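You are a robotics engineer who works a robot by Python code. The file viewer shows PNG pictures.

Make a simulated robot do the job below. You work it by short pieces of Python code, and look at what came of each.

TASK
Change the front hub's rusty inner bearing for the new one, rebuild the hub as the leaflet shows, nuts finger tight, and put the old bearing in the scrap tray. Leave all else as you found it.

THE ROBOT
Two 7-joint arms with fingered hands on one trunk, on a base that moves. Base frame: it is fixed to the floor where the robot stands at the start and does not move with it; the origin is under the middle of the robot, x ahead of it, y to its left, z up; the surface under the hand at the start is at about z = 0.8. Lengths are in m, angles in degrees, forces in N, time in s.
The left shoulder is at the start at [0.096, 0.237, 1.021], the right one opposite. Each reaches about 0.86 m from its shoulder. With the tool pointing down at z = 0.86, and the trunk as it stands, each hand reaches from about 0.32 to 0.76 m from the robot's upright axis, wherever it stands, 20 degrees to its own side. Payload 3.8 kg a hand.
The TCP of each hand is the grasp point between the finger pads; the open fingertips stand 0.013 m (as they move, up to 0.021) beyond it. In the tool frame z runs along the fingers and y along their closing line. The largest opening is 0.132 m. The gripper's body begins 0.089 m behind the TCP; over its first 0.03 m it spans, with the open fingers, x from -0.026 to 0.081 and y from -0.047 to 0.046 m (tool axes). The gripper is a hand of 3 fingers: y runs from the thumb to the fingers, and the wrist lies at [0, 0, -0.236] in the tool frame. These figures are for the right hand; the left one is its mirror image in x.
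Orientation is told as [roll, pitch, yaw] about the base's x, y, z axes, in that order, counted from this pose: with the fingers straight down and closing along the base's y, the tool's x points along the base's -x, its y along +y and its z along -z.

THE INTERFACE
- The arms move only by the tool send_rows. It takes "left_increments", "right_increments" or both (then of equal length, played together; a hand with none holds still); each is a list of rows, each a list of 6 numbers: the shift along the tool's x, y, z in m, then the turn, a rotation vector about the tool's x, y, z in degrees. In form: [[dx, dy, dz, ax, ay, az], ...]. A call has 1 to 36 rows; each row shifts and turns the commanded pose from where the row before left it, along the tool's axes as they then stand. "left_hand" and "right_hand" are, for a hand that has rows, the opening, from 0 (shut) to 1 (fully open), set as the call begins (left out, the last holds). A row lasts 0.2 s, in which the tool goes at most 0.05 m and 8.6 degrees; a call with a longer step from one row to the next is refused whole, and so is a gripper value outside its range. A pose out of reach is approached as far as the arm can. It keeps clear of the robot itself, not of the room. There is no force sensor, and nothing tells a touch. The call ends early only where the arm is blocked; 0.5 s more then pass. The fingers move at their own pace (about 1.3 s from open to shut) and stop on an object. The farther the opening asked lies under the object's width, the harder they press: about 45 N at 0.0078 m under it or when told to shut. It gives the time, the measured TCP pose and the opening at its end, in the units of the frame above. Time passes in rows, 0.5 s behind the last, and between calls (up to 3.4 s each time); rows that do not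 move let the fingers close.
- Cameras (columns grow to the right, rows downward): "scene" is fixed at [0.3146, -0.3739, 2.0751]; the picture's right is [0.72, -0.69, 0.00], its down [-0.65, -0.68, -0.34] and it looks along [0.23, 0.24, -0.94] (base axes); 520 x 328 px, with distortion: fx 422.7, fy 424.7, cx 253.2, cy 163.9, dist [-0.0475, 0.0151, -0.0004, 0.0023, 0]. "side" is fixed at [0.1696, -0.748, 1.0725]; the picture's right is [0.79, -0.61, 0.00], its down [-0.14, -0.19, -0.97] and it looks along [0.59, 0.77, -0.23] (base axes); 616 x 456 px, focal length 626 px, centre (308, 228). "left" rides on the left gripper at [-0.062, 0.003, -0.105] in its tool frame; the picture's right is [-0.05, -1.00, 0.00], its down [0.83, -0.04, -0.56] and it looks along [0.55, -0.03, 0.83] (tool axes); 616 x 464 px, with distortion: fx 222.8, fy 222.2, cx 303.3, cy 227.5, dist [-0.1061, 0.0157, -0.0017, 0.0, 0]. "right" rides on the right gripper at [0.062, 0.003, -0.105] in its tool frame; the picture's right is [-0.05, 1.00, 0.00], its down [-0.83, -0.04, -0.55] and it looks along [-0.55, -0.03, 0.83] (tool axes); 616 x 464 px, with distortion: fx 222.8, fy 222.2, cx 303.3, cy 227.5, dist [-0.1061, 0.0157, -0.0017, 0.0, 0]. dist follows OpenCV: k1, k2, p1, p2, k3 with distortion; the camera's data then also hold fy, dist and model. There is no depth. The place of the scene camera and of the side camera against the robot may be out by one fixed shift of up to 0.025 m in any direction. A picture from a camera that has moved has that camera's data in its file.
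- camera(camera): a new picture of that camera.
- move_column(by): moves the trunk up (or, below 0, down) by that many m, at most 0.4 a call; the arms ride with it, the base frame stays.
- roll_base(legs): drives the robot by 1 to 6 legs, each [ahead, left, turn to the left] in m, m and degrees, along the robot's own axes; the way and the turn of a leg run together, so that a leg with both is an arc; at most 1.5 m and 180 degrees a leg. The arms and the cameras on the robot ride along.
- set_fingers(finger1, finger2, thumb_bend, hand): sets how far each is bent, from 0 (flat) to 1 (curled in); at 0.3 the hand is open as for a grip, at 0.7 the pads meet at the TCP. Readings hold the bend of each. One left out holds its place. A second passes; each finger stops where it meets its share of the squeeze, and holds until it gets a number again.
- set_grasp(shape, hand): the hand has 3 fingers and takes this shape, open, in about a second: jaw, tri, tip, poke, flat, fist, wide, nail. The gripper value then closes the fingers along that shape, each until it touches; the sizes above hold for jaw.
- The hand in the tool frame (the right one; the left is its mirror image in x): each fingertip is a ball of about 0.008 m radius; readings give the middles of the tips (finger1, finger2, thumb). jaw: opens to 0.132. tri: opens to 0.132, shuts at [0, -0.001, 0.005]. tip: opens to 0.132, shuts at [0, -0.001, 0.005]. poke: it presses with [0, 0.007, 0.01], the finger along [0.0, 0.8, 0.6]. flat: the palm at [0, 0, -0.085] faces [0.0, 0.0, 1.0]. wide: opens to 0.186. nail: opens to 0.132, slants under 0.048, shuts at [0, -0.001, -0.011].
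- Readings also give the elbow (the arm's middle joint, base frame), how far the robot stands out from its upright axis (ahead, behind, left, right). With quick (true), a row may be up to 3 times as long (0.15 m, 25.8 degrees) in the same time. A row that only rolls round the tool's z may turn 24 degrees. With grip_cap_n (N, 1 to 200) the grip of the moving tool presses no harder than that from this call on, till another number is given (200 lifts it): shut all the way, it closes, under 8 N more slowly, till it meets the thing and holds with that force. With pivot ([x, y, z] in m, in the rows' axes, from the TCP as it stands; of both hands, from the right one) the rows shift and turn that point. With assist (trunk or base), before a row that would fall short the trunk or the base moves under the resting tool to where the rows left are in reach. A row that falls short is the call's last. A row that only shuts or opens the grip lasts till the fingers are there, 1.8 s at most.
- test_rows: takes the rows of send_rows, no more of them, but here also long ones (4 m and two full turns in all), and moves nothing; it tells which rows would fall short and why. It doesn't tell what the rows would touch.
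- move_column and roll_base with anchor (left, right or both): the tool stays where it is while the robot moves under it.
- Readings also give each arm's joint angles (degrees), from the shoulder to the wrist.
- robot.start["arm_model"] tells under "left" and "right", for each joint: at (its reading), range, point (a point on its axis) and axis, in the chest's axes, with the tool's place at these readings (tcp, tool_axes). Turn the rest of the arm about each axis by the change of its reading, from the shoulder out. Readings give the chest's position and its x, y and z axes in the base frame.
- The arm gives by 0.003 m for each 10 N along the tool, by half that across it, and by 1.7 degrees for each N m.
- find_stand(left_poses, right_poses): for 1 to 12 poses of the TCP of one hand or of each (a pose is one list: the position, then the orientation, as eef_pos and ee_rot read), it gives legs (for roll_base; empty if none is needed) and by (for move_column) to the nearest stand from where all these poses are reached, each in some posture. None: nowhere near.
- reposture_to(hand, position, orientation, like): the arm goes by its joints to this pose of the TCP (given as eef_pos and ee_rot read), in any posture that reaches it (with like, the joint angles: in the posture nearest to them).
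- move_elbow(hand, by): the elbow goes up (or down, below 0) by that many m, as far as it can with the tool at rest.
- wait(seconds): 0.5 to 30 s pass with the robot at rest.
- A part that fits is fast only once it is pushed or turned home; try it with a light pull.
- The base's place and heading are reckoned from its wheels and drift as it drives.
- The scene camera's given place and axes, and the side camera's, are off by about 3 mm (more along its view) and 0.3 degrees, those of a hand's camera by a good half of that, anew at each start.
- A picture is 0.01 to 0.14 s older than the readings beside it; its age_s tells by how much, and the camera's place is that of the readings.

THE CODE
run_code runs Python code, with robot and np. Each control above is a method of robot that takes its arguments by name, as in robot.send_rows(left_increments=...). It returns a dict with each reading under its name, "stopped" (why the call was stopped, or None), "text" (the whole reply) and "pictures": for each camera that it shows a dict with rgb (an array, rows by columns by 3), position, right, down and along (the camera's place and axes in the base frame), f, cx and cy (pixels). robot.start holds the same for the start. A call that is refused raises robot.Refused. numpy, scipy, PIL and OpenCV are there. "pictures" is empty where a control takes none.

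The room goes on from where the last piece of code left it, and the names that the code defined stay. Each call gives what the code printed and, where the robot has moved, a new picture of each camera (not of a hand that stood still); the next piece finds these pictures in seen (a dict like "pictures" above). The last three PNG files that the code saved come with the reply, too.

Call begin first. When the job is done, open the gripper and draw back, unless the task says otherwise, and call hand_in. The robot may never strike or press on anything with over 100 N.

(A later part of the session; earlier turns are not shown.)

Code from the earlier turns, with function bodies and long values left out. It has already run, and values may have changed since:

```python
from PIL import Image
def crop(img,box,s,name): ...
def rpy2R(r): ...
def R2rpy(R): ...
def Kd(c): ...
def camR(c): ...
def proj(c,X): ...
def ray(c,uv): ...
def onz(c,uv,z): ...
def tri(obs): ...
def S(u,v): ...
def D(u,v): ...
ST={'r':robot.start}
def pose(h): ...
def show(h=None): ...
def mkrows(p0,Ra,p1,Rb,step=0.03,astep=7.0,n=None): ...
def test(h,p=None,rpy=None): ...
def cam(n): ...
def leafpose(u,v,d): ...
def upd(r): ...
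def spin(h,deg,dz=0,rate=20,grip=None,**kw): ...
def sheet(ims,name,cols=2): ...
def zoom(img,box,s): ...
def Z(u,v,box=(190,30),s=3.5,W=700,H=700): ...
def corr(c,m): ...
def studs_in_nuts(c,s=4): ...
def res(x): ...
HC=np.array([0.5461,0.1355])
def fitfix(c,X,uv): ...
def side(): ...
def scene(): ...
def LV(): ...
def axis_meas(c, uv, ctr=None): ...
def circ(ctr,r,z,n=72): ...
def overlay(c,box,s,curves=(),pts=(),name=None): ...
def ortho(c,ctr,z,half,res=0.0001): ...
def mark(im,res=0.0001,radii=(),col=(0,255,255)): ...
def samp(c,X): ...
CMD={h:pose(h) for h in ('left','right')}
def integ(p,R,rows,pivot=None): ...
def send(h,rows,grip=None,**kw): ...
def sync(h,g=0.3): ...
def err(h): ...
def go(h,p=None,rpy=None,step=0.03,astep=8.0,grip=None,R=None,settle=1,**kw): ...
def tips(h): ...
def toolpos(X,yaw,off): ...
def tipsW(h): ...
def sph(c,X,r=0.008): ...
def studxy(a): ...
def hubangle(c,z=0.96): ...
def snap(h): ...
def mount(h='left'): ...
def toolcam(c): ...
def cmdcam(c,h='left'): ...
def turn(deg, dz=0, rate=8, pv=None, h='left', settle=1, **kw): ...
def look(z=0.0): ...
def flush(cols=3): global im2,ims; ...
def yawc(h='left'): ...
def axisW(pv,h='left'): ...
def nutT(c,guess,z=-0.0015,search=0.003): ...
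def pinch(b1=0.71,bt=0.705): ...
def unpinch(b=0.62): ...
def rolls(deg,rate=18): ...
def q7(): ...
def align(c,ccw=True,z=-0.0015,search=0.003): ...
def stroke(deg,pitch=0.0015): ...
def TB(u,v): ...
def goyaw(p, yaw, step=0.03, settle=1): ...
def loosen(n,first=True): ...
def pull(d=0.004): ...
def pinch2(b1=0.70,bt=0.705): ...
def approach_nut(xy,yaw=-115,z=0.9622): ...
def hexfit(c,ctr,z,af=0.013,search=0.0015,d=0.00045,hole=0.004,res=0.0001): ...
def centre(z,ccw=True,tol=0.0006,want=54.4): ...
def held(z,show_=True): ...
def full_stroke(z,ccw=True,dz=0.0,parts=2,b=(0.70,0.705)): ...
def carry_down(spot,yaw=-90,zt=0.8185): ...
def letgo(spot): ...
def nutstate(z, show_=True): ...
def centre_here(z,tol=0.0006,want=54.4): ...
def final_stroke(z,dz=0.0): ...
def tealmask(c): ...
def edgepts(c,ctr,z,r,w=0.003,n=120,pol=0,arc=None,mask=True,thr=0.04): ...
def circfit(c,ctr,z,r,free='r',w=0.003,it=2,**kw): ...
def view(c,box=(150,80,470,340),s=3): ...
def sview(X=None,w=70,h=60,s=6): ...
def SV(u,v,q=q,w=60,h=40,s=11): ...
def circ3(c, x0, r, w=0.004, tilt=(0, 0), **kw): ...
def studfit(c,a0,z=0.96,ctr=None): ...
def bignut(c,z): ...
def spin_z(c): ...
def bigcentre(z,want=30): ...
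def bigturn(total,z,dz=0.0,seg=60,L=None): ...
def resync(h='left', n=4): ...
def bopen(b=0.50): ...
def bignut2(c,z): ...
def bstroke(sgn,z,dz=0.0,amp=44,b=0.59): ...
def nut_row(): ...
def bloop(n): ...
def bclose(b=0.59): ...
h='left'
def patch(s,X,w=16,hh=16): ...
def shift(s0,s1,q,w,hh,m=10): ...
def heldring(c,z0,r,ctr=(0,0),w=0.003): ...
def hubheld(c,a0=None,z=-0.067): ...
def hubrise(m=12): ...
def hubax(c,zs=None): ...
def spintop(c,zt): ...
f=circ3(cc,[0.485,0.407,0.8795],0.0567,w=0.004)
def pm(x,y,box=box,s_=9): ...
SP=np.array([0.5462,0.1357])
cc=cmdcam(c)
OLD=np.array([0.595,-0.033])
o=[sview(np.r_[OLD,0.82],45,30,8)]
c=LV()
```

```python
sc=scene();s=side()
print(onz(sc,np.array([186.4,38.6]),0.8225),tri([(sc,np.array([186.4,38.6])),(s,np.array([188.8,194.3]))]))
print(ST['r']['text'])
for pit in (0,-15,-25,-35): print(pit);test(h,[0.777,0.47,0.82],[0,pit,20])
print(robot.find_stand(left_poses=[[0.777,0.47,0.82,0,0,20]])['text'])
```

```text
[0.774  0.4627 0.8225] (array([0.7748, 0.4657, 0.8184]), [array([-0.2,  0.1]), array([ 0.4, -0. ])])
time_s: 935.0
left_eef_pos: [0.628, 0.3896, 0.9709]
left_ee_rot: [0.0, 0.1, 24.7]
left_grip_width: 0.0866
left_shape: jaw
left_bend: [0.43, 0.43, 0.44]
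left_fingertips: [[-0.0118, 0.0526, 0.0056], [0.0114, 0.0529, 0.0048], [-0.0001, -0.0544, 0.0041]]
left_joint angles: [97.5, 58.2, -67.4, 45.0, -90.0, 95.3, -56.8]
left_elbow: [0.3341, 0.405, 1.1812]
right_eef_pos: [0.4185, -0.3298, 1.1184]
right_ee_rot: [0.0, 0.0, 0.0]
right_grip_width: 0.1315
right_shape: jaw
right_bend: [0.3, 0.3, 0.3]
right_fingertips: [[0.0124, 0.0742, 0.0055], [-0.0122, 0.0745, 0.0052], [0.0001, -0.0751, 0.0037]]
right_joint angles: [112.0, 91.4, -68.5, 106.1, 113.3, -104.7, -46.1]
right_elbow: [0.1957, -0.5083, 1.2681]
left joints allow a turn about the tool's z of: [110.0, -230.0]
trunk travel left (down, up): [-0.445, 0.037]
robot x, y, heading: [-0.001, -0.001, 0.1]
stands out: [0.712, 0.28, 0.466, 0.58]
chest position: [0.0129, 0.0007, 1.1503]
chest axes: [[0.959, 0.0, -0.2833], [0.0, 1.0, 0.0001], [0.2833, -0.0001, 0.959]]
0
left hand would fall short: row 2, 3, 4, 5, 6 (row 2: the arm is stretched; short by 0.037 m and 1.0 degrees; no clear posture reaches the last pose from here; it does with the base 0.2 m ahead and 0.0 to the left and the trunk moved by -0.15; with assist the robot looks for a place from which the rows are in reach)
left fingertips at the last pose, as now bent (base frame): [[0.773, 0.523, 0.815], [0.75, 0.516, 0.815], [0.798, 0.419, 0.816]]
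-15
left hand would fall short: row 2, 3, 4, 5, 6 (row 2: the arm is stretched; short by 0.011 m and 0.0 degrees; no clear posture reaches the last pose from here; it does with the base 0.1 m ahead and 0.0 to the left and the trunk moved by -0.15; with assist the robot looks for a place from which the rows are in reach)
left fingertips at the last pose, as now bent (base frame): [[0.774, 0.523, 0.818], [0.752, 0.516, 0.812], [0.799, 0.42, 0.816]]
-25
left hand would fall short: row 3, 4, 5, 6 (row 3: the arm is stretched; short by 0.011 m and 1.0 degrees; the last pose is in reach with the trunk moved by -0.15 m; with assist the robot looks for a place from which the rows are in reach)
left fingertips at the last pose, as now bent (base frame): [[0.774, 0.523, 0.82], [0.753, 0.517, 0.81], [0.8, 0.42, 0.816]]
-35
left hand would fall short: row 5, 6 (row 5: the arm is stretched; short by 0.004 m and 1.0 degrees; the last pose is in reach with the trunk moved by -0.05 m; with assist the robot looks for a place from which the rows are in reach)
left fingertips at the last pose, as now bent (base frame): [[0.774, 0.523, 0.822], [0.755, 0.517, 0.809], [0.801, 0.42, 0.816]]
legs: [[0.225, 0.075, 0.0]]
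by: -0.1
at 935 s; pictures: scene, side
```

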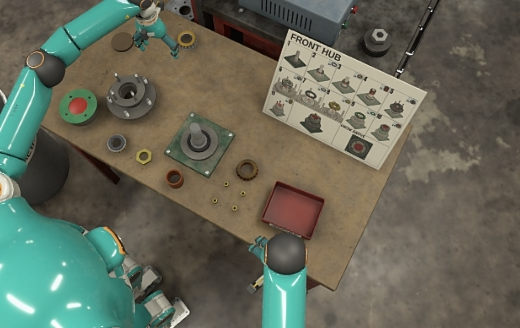

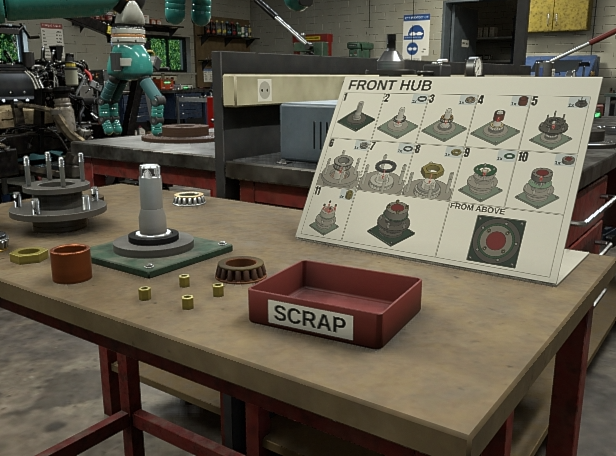

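```python
go(h,[0.64,0.40,0.96],[0,-25,20],step=0.03,settle=0)
r=upd(robot.move_column(by=-0.15,anchor='left'));print(r['text'])
CMD['left']=pose('left');CMD['right']=pose('right')
NB=np.array([0.775,0.466])
test(h,[*NB,0.87],[0,-25,20]);test(h,[*NB,0.82],[0,-25,20]);test(h,[*NB,0.82],[0,-20,20])
```

```text
time_s: 939.0
left_eef_pos: [0.6407, 0.3999, 0.9621]
left_ee_rot: [0.0, -24.9, 19.8]
left_grip_width: 0.0866
left_shape: jaw
left_bend: [0.43, 0.43, 0.44]
left_fingertips: [[-0.0118, 0.0526, 0.0056], [0.0114, 0.0529, 0.0048], [-0.0001, -0.0544, 0.0041]]
left_joint angles: [114.3, 83.9, -54.5, 85.3, -100.8, 94.9, -43.2]
left_elbow: [0.2973, 0.4821, 1.0644]
right_eef_pos: [0.4185, -0.3293, 0.9686]
right_ee_rot: [0.2, -0.3, 0.1]
right_grip_width: 0.1315
right_shape: jaw
right_bend: [0.3, 0.3, 0.3]
right_fingertips: [[0.0124, 0.0742, 0.0055], [-0.0122, 0.0745, 0.0052], [0.0001, -0.0751, 0.0037]]
right_joint angles: [103.5, 96.1, -34.7, 113.3, 114.3, -114.4, -38.4]
right_elbow: [0.2331, -0.5246, 1.071]
trunk travel left (down, up): [-0.295, 0.187]
robot x, y, heading: [-0.001, -0.001, 0.1]
stands out: [0.676, 0.29, 0.552, 0.591]
chest position: [0.0555, 0.0006, 0.9984]
chest axes: [[0.8412, 0.0, -0.5408], [0.0, 1.0, 0.0], [0.5408, 0.0, 0.8412]]
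every row is in reach
left fingertips at the last pose, as now bent (base frame): [[0.77, 0.519, 0.87], [0.749, 0.513, 0.86], [0.795, 0.416, 0.866]]
every row is in reach
left fingertips at the last pose, as now bent (base frame): [[0.77, 0.519, 0.82], [0.749, 0.512, 0.81], [0.795, 0.416, 0.816]]
left hand would fall short: row 6 (row 6: the arm is stretched; short by 0.009 m and 0.0 degrees; no clear posture reaches the last pose from here; it does with the base 0.1 m ahead and 0.0 to the left; it does with the tool turned by [5.0, -14.0, 0.0] degrees about the base axes; with assist the robot looks for a place from which the rows are in reach)
left fingertips at the last pose, as now bent (base frame): [[0.77, 0.519, 0.819], [0.748, 0.512, 0.81], [0.795, 0.415, 0.816]]
at 939 s; pictures: scene, right, left, side
```

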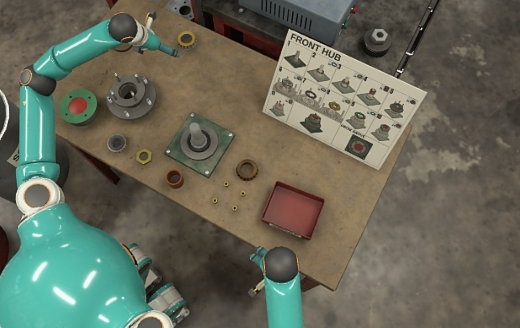

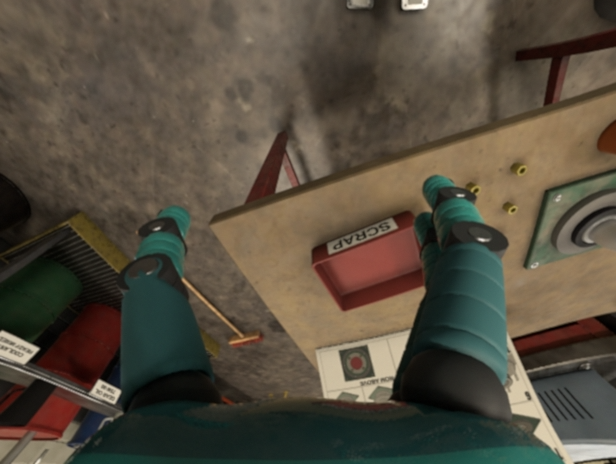

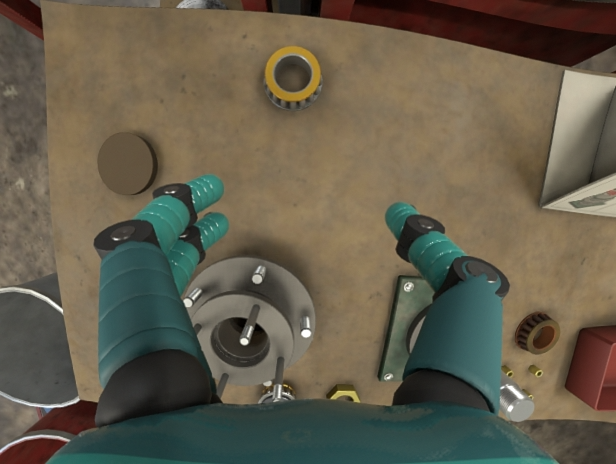

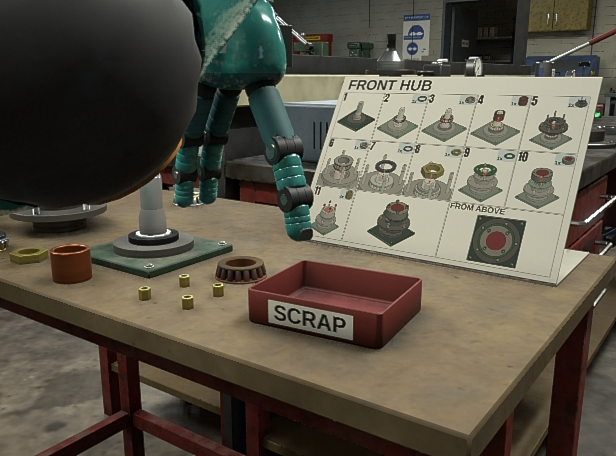

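```python
c=LV();cc=cmdcam(c);f=circfit(cc,NB,0.8225,0.0315,w=0.005);print(f)
go(h,[0.762,0.461,0.87],[0,-25,20],step=0.03,settle=1);resync();show(h)
c=LV();cc=cmdcam(c);f=circfit(cc,NB,0.8225,0.0315,w=0.004);f3=circ3(cc,[f[0][0],f[0][1],0.8225],0.0315,w=0.002);print(f,f3)
Image.fromarray(mark(ortho(cc,f[0],0.8225,0.06,0.00015),0.00015,(0.0315,0.021))).save('a.png')
```

```text
(array([0.7713, 0.4653, 0.8225, 0.0311]), 94)
resync [ 0.7 -1.5 -0.5] [-0.06  0.16 -0.3 ] [0.5 0.3 0.7]
left [0.7632, 0.4593, 0.8701] [0.0, -24.8, 19.7] w 0.0866 jaw bend [0.43, 0.43, 0.44] q [114.0, 63.4, -58.8, 39.9, -107.7, 78.7, -68.3] elb [0.3766, 0.4078, 1.0275]
(array([0.7735, 0.466 , 0.8225, 0.0308]), 101) (array([0.7739, 0.4663, 0.8188]), array([-3.7, -2.6]), 140)
at 943 s; pictures: scene, left, side, a.png
```

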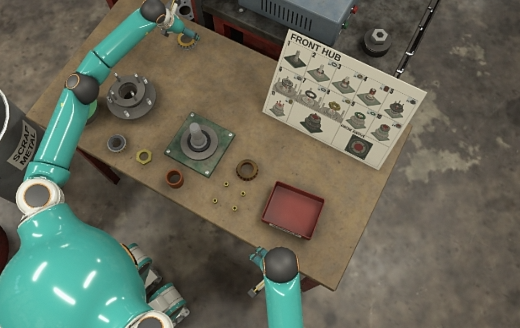

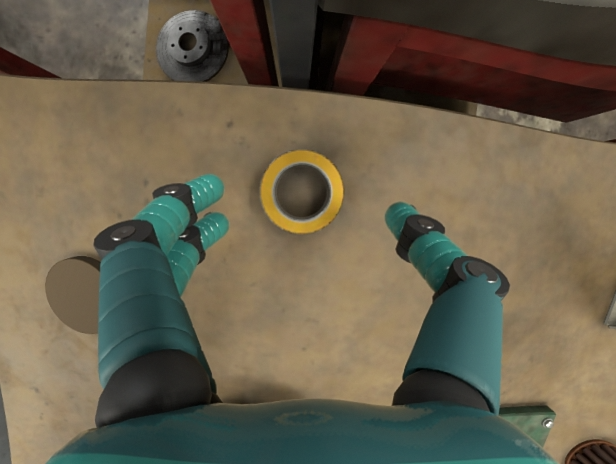

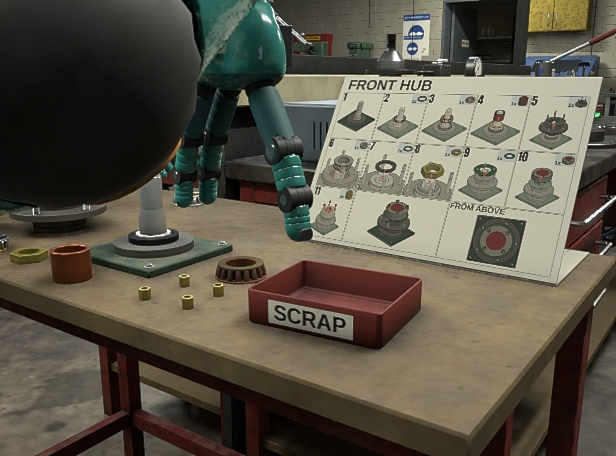

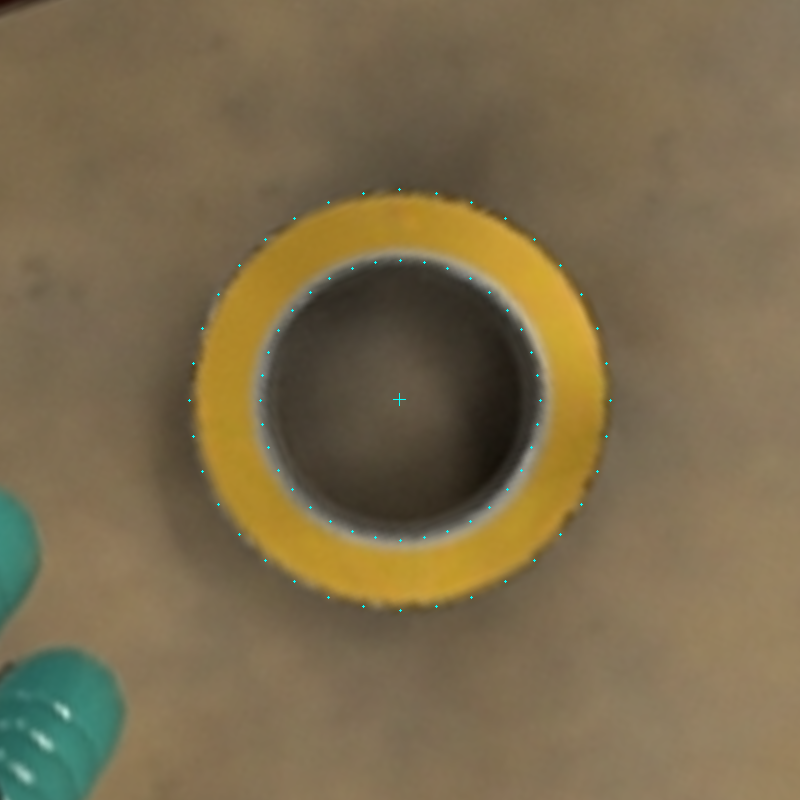

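```python
NB=np.array([0.7737,0.4662]);T=NB-0.002*np.array([np.cos(np.radians(20)),np.sin(np.radians(20))])
go(h,[*T,0.845],step=0.012,settle=1);show(h);print(err(h),ST['fail'])
assert ST['r']['left_elbow'][2]>1.0
go(h,[*T,0.826],step=0.006,settle=1);show(h);print(err(h))
c=LV();print(circfit(cmdcam(c),NB,0.8205,0.0313,w=0.002))
go(h,[*T,0.821],step=0.002,settle=1);print(err(h),ST['fail'])
send(h,[[0]*6]*4,grip=0.38,grip_cap_n=12);print(tips(h).tolist(),ST['r']['left_grip_width'],err(h))
c0=LV();print(circ3(cmdcam(c0),[*NB,0.8205],0.0313,w=0.002))
go(h,[*T,0.828],step=0.003,settle=1);c=LV();print(circ3(cmdcam(c),[*NB,0.8275],0.0313,w=0.002),err(h),ST['r']['left_grip_width'])
sheet([view(c0,(190,110,420,320),3),view(c,(190,110,420,320),3)],'a.png',2)
```

```text
left [0.7708, 0.4661, 0.8448] [0.0, -24.8, 19.7] w 0.0866 jaw bend [0.43, 0.43, 0.44] q [113.0, 60.4, -59.0, 33.4, -107.5, 75.3, -71.7] elb [0.3848, 0.394, 1.0176]
(array([-1. ,  0.6, -0.2]), array([-0.,  0., -0.])) False
left [0.7735, 0.4658, 0.8252] [0.0, -24.8, 19.7] w 0.0866 jaw bend [0.43, 0.43, 0.44] q [110.9, 60.1, -59.0, 34.0, -107.3, 73.4, -71.1] elb [0.3841, 0.3994, 1.0042]
(array([ 1.7,  0.3, -0.8]), array([-0.,  0., -0.]))
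(array([0.7727, 0.4647, 0.8205, 0.0313]), 107)
(array([ 1.2,  0.5, -1.2]), array([-0.,  0., -0.])) False
[[-0.0123, 0.0328, 0.0051], [0.0127, 0.0361, 0.0049], [0.0005, -0.0399, 0.003]] 0.0572 (array([ 0.7,  0.7, -1.2]), array([-0.,  0., -0.]))
(array([0.7721, 0.465 , 0.8204]), array([ 3.1, -2. ]), 108)
(array([0.7714, 0.4656, 0.8222]), array([-0.6, -2.1]), 100) (array([ 0.1,  2. , -0.9]), array([0.1, 0.1, 0. ])) 0.0526
at 949 s; pictures: scene, left, side, a.png
```

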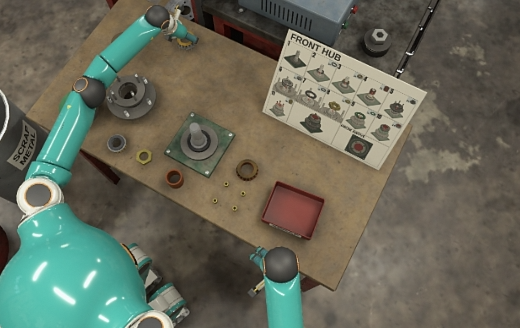

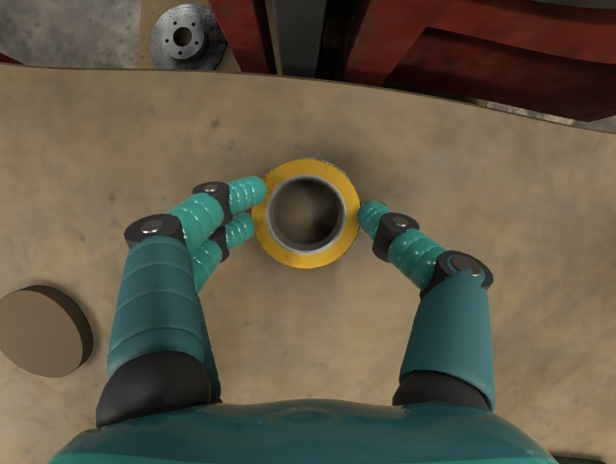

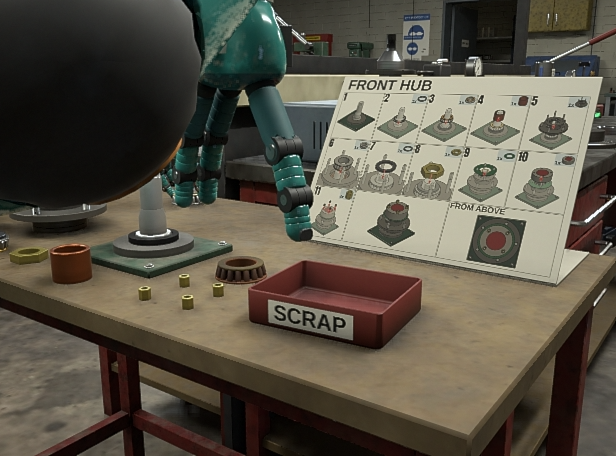

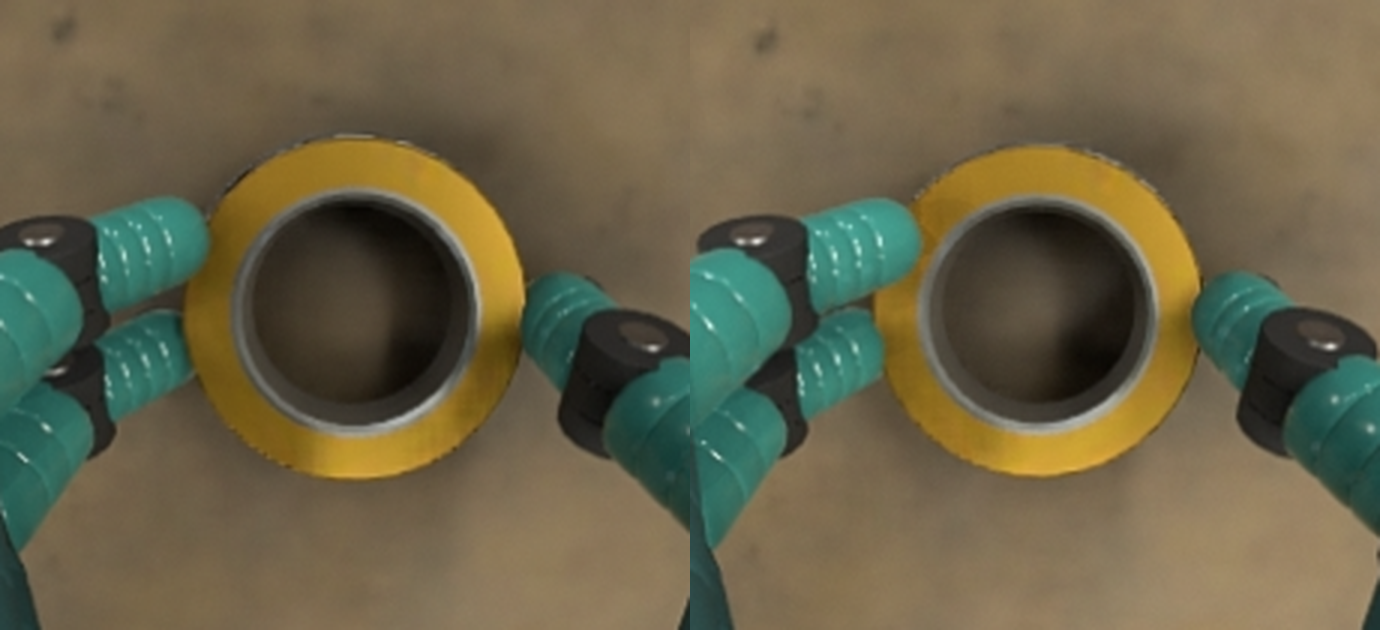

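```python
go(h,[*T,0.8245],step=0.003,settle=0)
send(h,[[0]*6]*3,grip=0.62);c=LV();f=circfit(cmdcam(c),NB,0.8205,0.0313,w=0.003);print(f)
NB=f[0][:2].copy();T=NB-0.001*np.array([np.cos(np.radians(20)),np.sin(np.radians(20))])
for z in (0.821,0.819,0.817):
    go(h,[*T,z],step=0.002,settle=1);c=LV();print(z,err(h),circfit(cmdcam(c),NB,0.8205,0.0313,w=0.002,free='z'),ST['fail'],ST['r']['left_elbow'])
```

```text
(array([0.7717, 0.4655, 0.8205, 0.031 ]), 103)
0.821 (array([0.4, 0.3, 0. ]), array([-0. ,  0. ,  0.1])) (array([0.7705, 0.4653, 0.8207, 0.0313]), 108) False [0.3816, 0.3976, 1.0073]
0.819 (array([-0.2,  0.2, -0.5]), array([ 0.2, -0. , -0. ])) (array([0.7711, 0.4652, 0.82  , 0.0313]), 107) False [0.381, 0.4005, 1.0048]
0.817 (array([-0.4, -0.2,  1.8]), array([ 0.4, -0. , -0. ])) (array([0.7713, 0.4655, 0.8176, 0.0313]), 108) False [0.381, 0.4005, 1.0048]
at 954 s; pictures: scene, left, side
```

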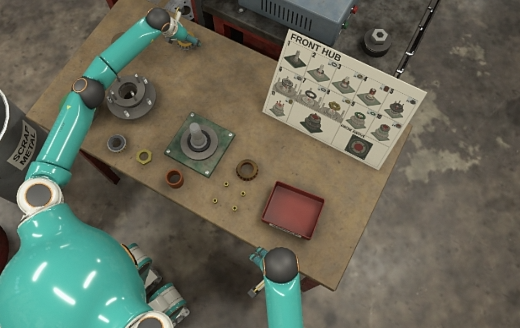

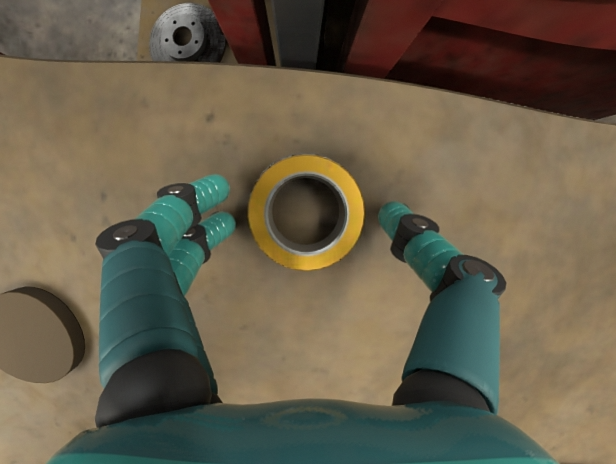

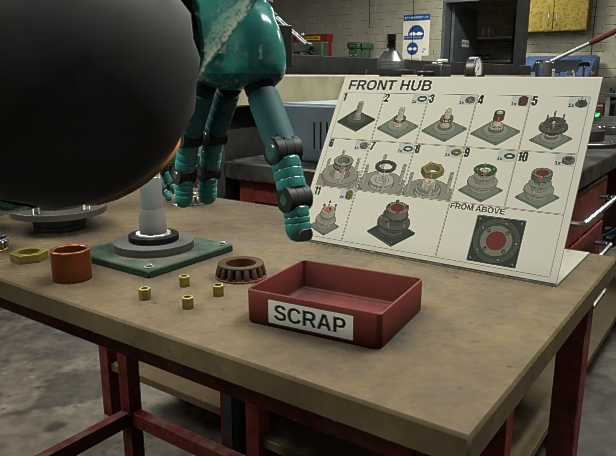

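```python
go(h,[*T,0.8198],step=0.003,settle=0)
send(h,[[0]*6]*4,grip=0.40,grip_cap_n=9);print(tips(h).tolist(),ST['r']['left_grip_width'],err(h))
T2=np.array([0.648,0.348]);o=[]
for fr in (0.25,0.6,1.0):
    P=T+(T2-T)*fr;go(h,[*P,0.821],step=0.012,settle=0);c=LV();f=circfit(cmdcam(c),P,0.8205,0.0313,w=0.003,free='z')
    print(P.round(4),f,err(h),ST['r']['left_grip_width'],ST['r']['left_elbow']);o.append(view(c,(190,110,420,320),2))
    if ST['fail'] or f is None or np.linalg.norm(f[0][:2]-P)>0.007: break
    if ST['r']['left_elbow'][2]<0.995: print('elbow low');break
sheet(o,'a.png',3)
```

```text
[[-0.0116, 0.0356, 0.005], [0.0125, 0.0372, 0.0055], [0.0002, -0.0388, 0.004]] 0.0573 (array([-1.2,  0.7,  0.4]), array([ 0. , -0.3,  0.5]))
[0.7401 0.4359] (array([0.7407, 0.436 , 0.8189, 0.0313]), 78) (array([ 0.9,  0.9, -0.5]), array([ 0. , -0.3,  0.5])) 0.0567 [0.3521, 0.4406, 1.0058]
[0.6971 0.3949] (array([0.6977, 0.3952, 0.8181, 0.0313]), 78) (array([1.2, 0.5, 1.6]), array([ 0.2, -0.2,  0.3])) 0.0562 [0.326, 0.4697, 1.0046]
[0.648 0.348] (array([0.6487, 0.3483, 0.8182, 0.0313]), 74) (array([-0.3,  0.9,  0.6]), array([ 0.2, -0.4,  0.3])) 0.0562 [0.3066, 0.4836, 1.0111]
at 961 s; pictures: scene, left, side, a.png
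```

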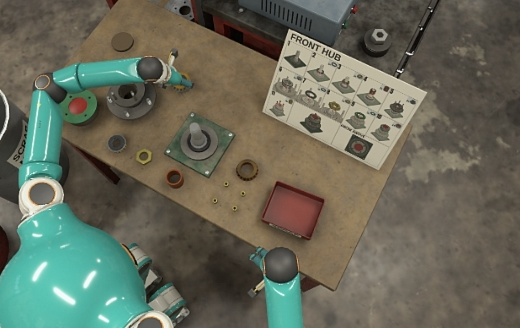

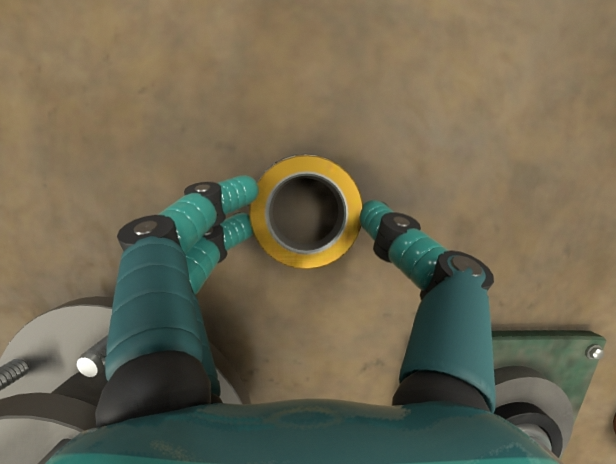

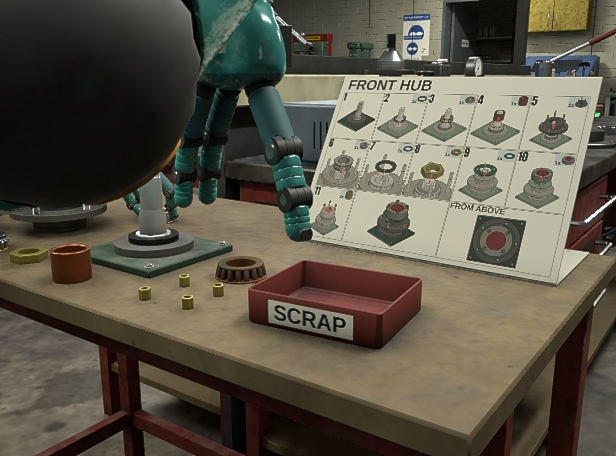

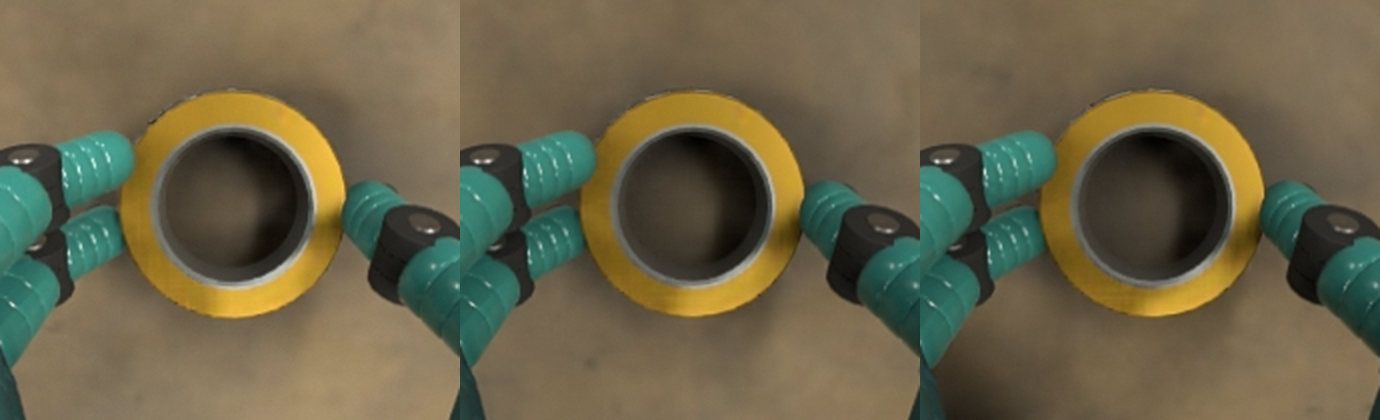

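```python
NB=np.array([0.6487,0.3483])
send(h,[[0]*6]*3,grip=0.68)
go(h,[*T2,0.86],step=0.012,settle=0);go(h,[*NB,0.89],[0,0,20],step=0.02,settle=0)
r=upd(robot.move_column(by=0.15));show();print(r['chest position'])
CMD['left']=pose('left');CMD['right']=pose('right')
go(h,[*NB,0.87],[0,0,20],step=0.035,settle=1);print(ST['fail']);resync()
go(h,[*NB,0.845],[0,0,20],step=0.015,settle=1)
c=LV();cc=cmdcam(c);print(circfit(cc,NB,0.8205,0.0313,w=0.003,free='z'),circfit(cc,NB,0.8205,0.0313,w=0.003),err(h));show(h)
Image.fromarray(view(c,(190,110,420,320),3)).save('a.png')
```

```text
left [0.6493, 0.349, 1.0353] [0.0, -0.1, 20.2] w 0.0901 jaw bend [0.43, 0.43, 0.42] q [105.6, 49.3, -64.8, 32.4, -94.7, 102.0, -63.6] elb [0.357, 0.3518, 1.2108]
right [0.4195, -0.3301, 1.1171] [0.1, 0.3, 0.0] w 0.1315 jaw bend [0.3, 0.3, 0.3] q [88.8, 84.5, -38.2, 105.0, 107.4, -115.2, -42.1] elb [0.2212, -0.5086, 1.2194]
[0.0122, 0.0002, 1.1506]
False
resync [0.4 0.  2.8] [ 0.12 -0.04  0.23] [0.6 0.7 0.3]
(array([0.6508, 0.3494, 0.8194, 0.0313]), 104) (array([0.6513, 0.3496, 0.8205, 0.031 ]), 104) (array([-2.3,  0.1,  0.9]), array([0.2, 0.1, 0.2]))
left [0.6464, 0.3484, 0.8459] [0.2, 0.0, 20.2] w 0.0901 jaw bend [0.43, 0.43, 0.42] q [87.8, 46.2, -65.8, 37.1, -95.1, 84.1, -61.1] elb [0.3482, 0.3647, 1.1155]
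at 974 s; pictures: scene, right, left, side, a.png
```

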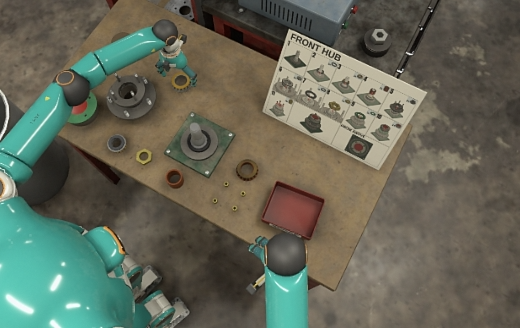

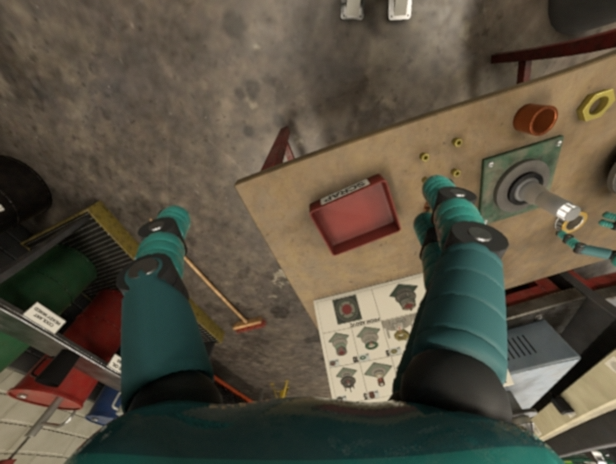

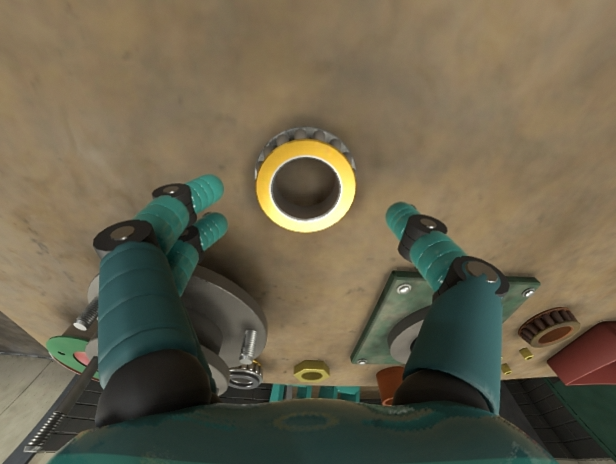

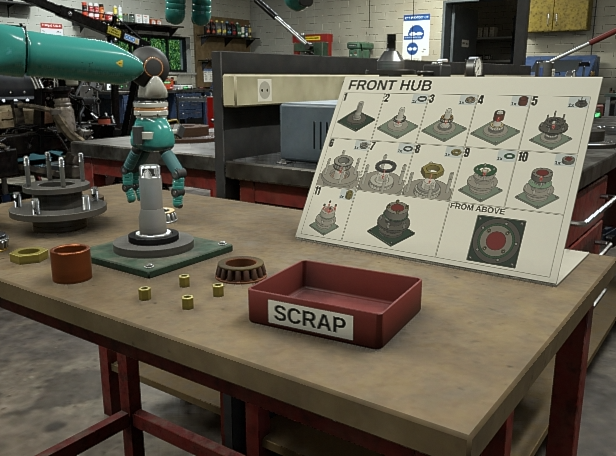

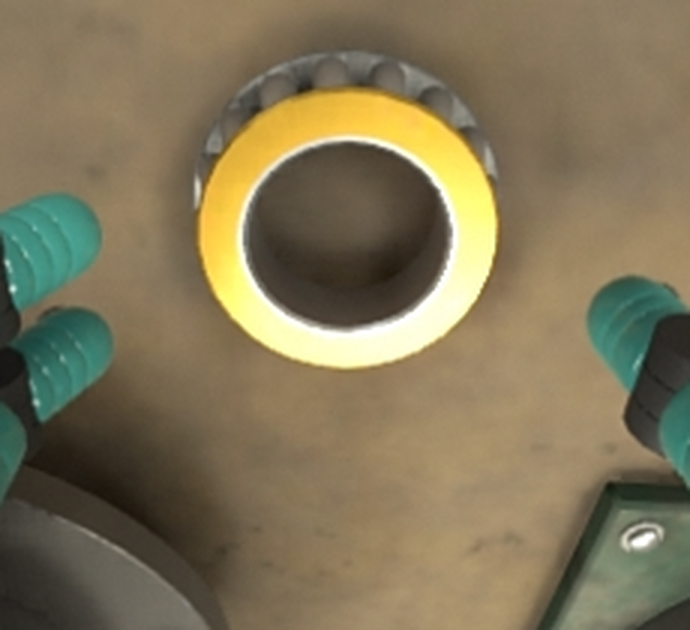

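```python
NB=np.array([0.6505,0.3493])
go(h,[*NB,0.825],step=0.008,settle=0);go(h,[*NB,0.8168],step=0.003,settle=1);print(err(h))
send(h,[[0]*6]*4,grip=0.38,grip_cap_n=18);print(tips(h).tolist(),ST['r']['left_grip_width'],err(h))
c0=LV();print(heldring(c0,-0.003,0.0315,w=0.002))
go(h,[*NB,0.825],step=0.003,settle=1);c=LV();print(heldring(c,-0.003,0.0315,w=0.002),err(h),ST['r']['left_grip_width'])
upd(robot.wait(seconds=3));c=LV();print(heldring(c,-0.003,0.0315,w=0.002),err(h),ST['r']['left_grip_width'])
sheet([view(c0,(190,110,420,320),3),view(c,(190,110,420,320),3)],'a.png',2)
```

```text
(array([-1.3, -0.7,  0.3]), array([0.1, 0. , 0.2]))
[[-0.0121, 0.0363, 0.0047], [0.0124, 0.0356, 0.0054], [-0.0003, -0.0394, 0.0041]] 0.0574 (array([1.3, 0. , 1.2]), array([ 0.2, -0. ,  0.2]))
(array([ 1.4, -0.4, -1.2]), array([ 0.2, -0. ]), 102)
(array([ 1.5, -0.5, -0.9]), array([-0. ,  0.3]), 105) (array([0.1, 1.2, 1.3]), array([ 0.1, -0.1,  0.2])) 0.0572
(array([ 1.5, -0.5, -0.8]), array([-0. ,  0.3]), 106) (array([-0.1,  1.2,  1. ]), array([0.1, 0. , 0.2])) 0.0572
at 982 s; pictures: scene, left, side, a.png
```

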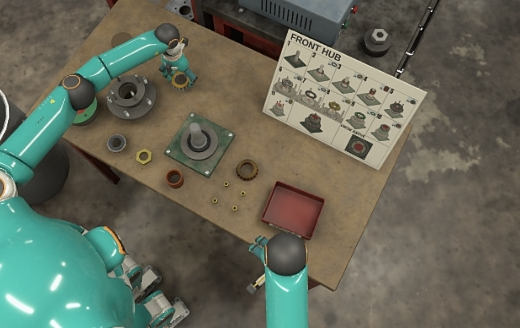

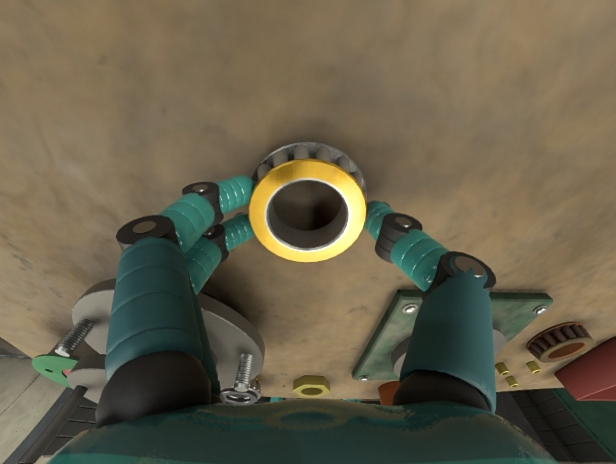

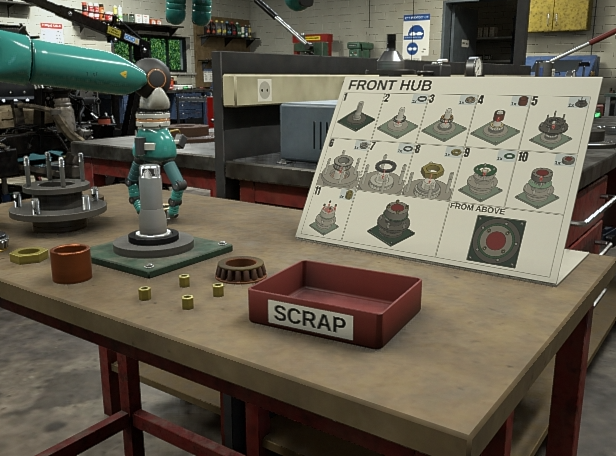

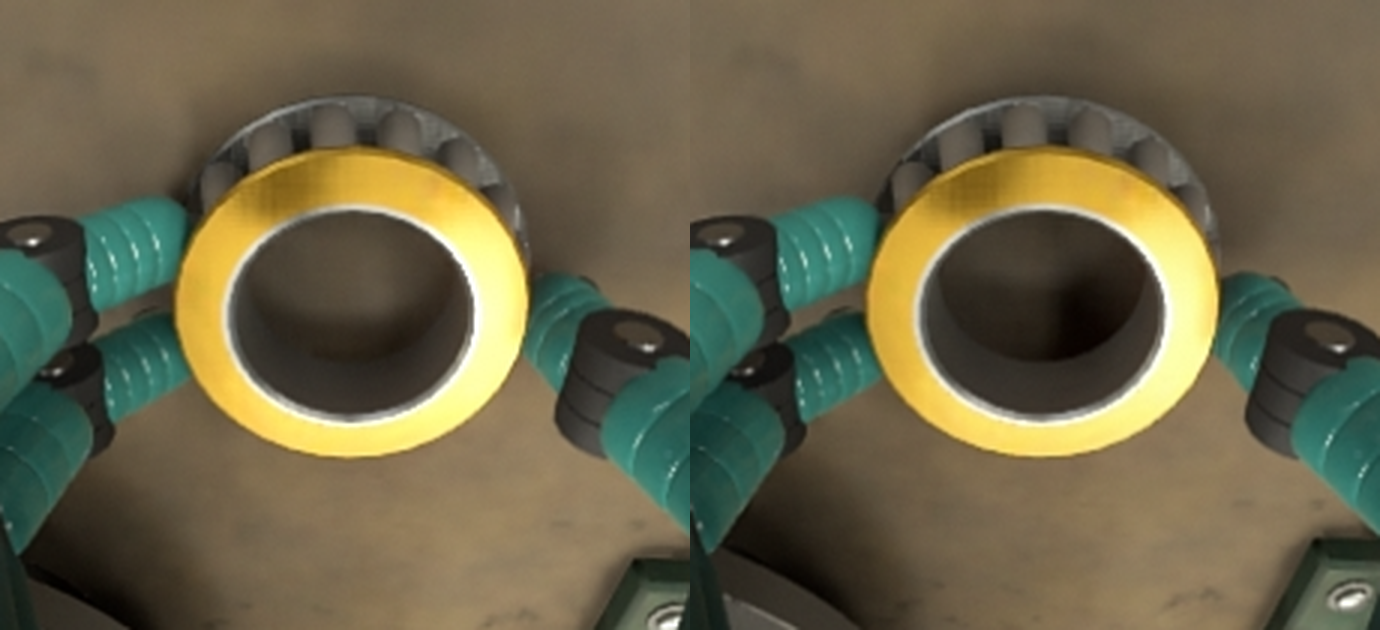

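```python
off=np.array([0.0015,-0.0005,0])
go(h,[*NB,0.86],step=0.012,settle=0);go(h,[*(NB*0.9+SP*0.1),0.98],step=0.025,settle=0)
go(h,toolpos([*SP,0.98],51,off),[0,0,51],step=0.028,settle=0)
go(h,toolpos([*SP,0.961],51,off),step=0.008,settle=2)
def spin_tool(c,w=0.002):
    p,R=CMD[h];x0=R.T@(np.r_[SP,0.9355]-p);tc=toolcam(c)
    f=circfit(tc,x0[:2],x0[2],0.0135,free='',w=w,pol=-1);return (f[0][:3]*1000).round(1),f[1]
c=LV();print(heldring(c,-0.001,0.0315,w=0.002),err(h),spin_tool(c,0.003))
Image.fromarray(view(c,(220,120,390,280),5)).save('a.png');Image.fromarray(sview(np.r_[HC,0.94],45,35,10)).save('b.png')
```

```text
(array([ 0.7, -1.1, -1. ]), array([-1.4, -1.1]), 102) (array([ 0.5, -1.3,  0.8]), array([ 0.1, -0.1, -0. ])) (array([ 1.3, -0.4, 25.5]), 63)
at 987 s; pictures: scene, left, side, a.png, b.png
```

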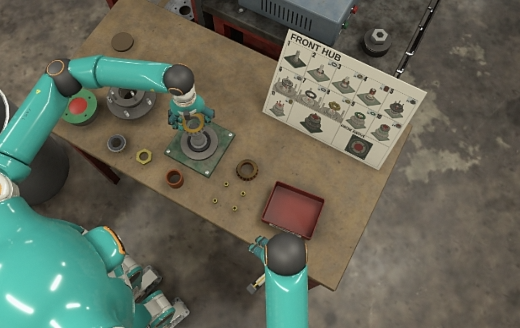

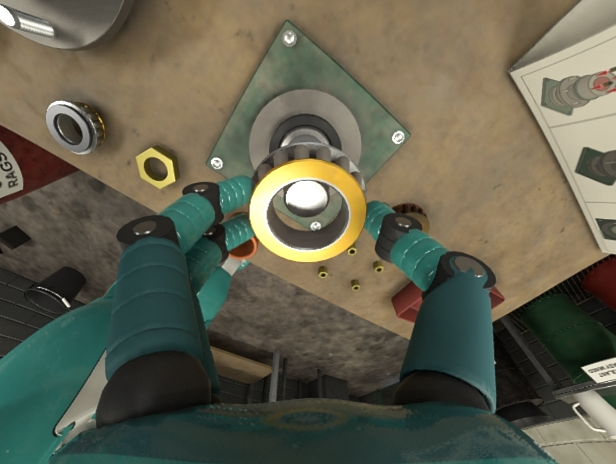

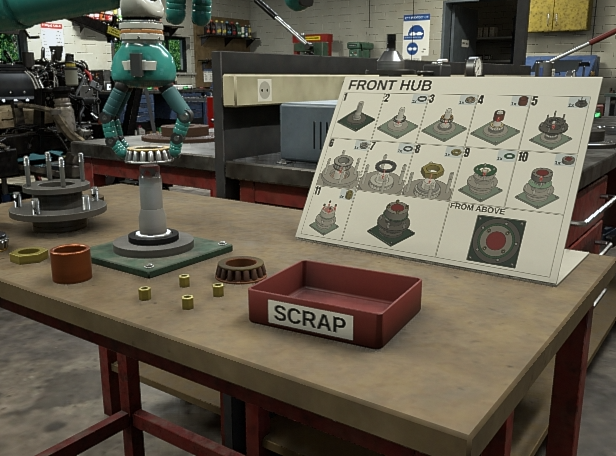

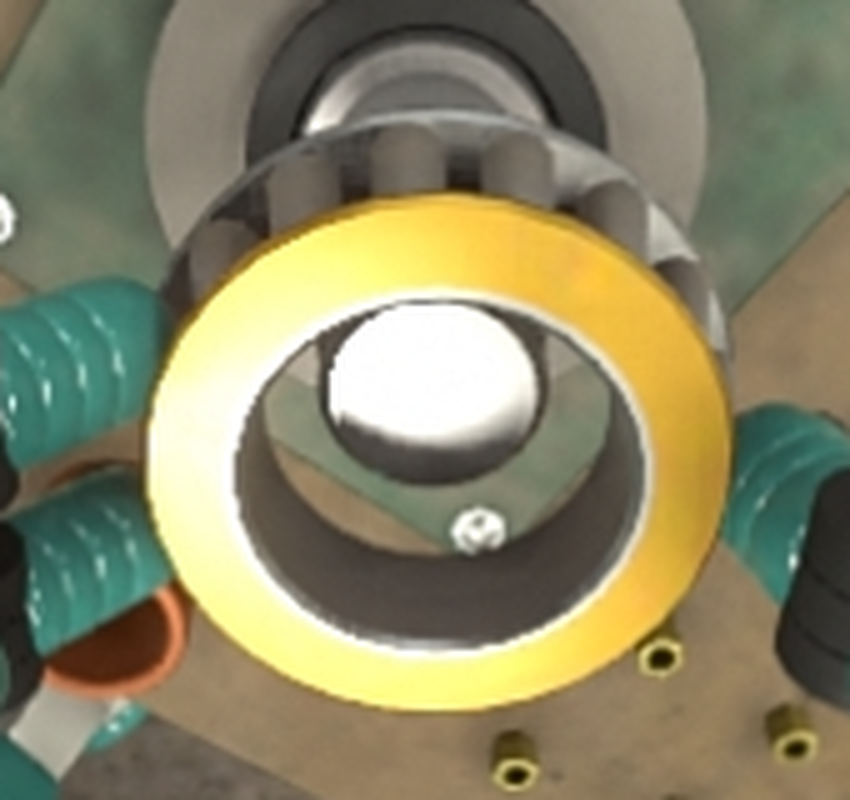

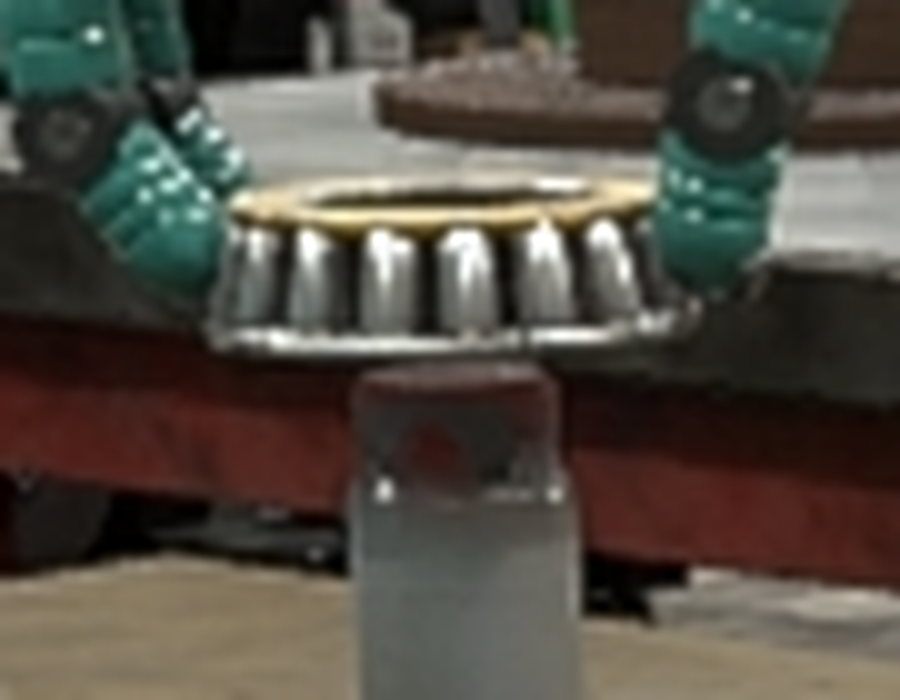

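```python
off=np.array([0.001,-0.0008,0]);o=[]
go(h,toolpos([*SP,0.93],51,off),step=0.006,settle=0);c=LV();print(heldring(c,-0.001,0.0315,w=0.002),err(h),spin_tool(c))
go(h,toolpos([*SP,0.89],51,off),step=0.012,settle=1);c=LV();print(heldring(c,-0.001,0.0315,w=0.002),err(h),spin_tool(c))
for z in (0.872,0.862,0.856,0.8525):
    go(h,toolpos([*SP,z],51,off),step=0.004,settle=1);c=LV();e=err(h);print(z,heldring(c,-0.001,0.0315,w=0.002),e);o.append(sview(np.r_[HC,0.85],45,30,8))
    if e[0][2]>4 or ST['fail']: break
sheet(o,'b.png',2)
```

```text
(array([ 0.7, -1.1, -0.8]), array([-1.4, -1.2]), 106) (array([-0.9,  0.1,  0.8]), array([ 0.1, -0.1, -0. ])) (array([ 3.5, -1.5, -5.5]), 105)
(array([ 0.6, -1.2, -0.9]), array([-1. , -2.1]), 69) (array([-1. , -0.6,  0.2]), array([ 0.1, -0.1, -0. ])) (array([  0.9,   0.3, -45.5]), 27)
0.872 (array([ 0.6, -1.1, -0.9]), array([-1.4, -1.6]), 64) (array([-0.4, -0.6, -0.5]), array([ 0.1, -0.1, -0. ]))
0.862 (array([ 0.9, -1.3, -0.2]), array([-2.4, -1.3]), 59) (array([-1.3,  0.5,  0.2]), array([ 0.1, -0.1, -0. ]))
0.856 (array([-0.6, -1.7, -2.7]), array([ 2.4, -3. ]), 55) (array([-0.9, -0.3,  0.4]), array([ 0.1, -0.1, -0. ]))
0.8525 (array([-0.2, -1.7, -2.5]), array([ 2.4, -2.9]), 55) (array([-0.4, -0.6,  1.6]), array([ 0.1, -0.1, -0. ]))
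at 994 s; pictures: scene, left, side, b.png
```

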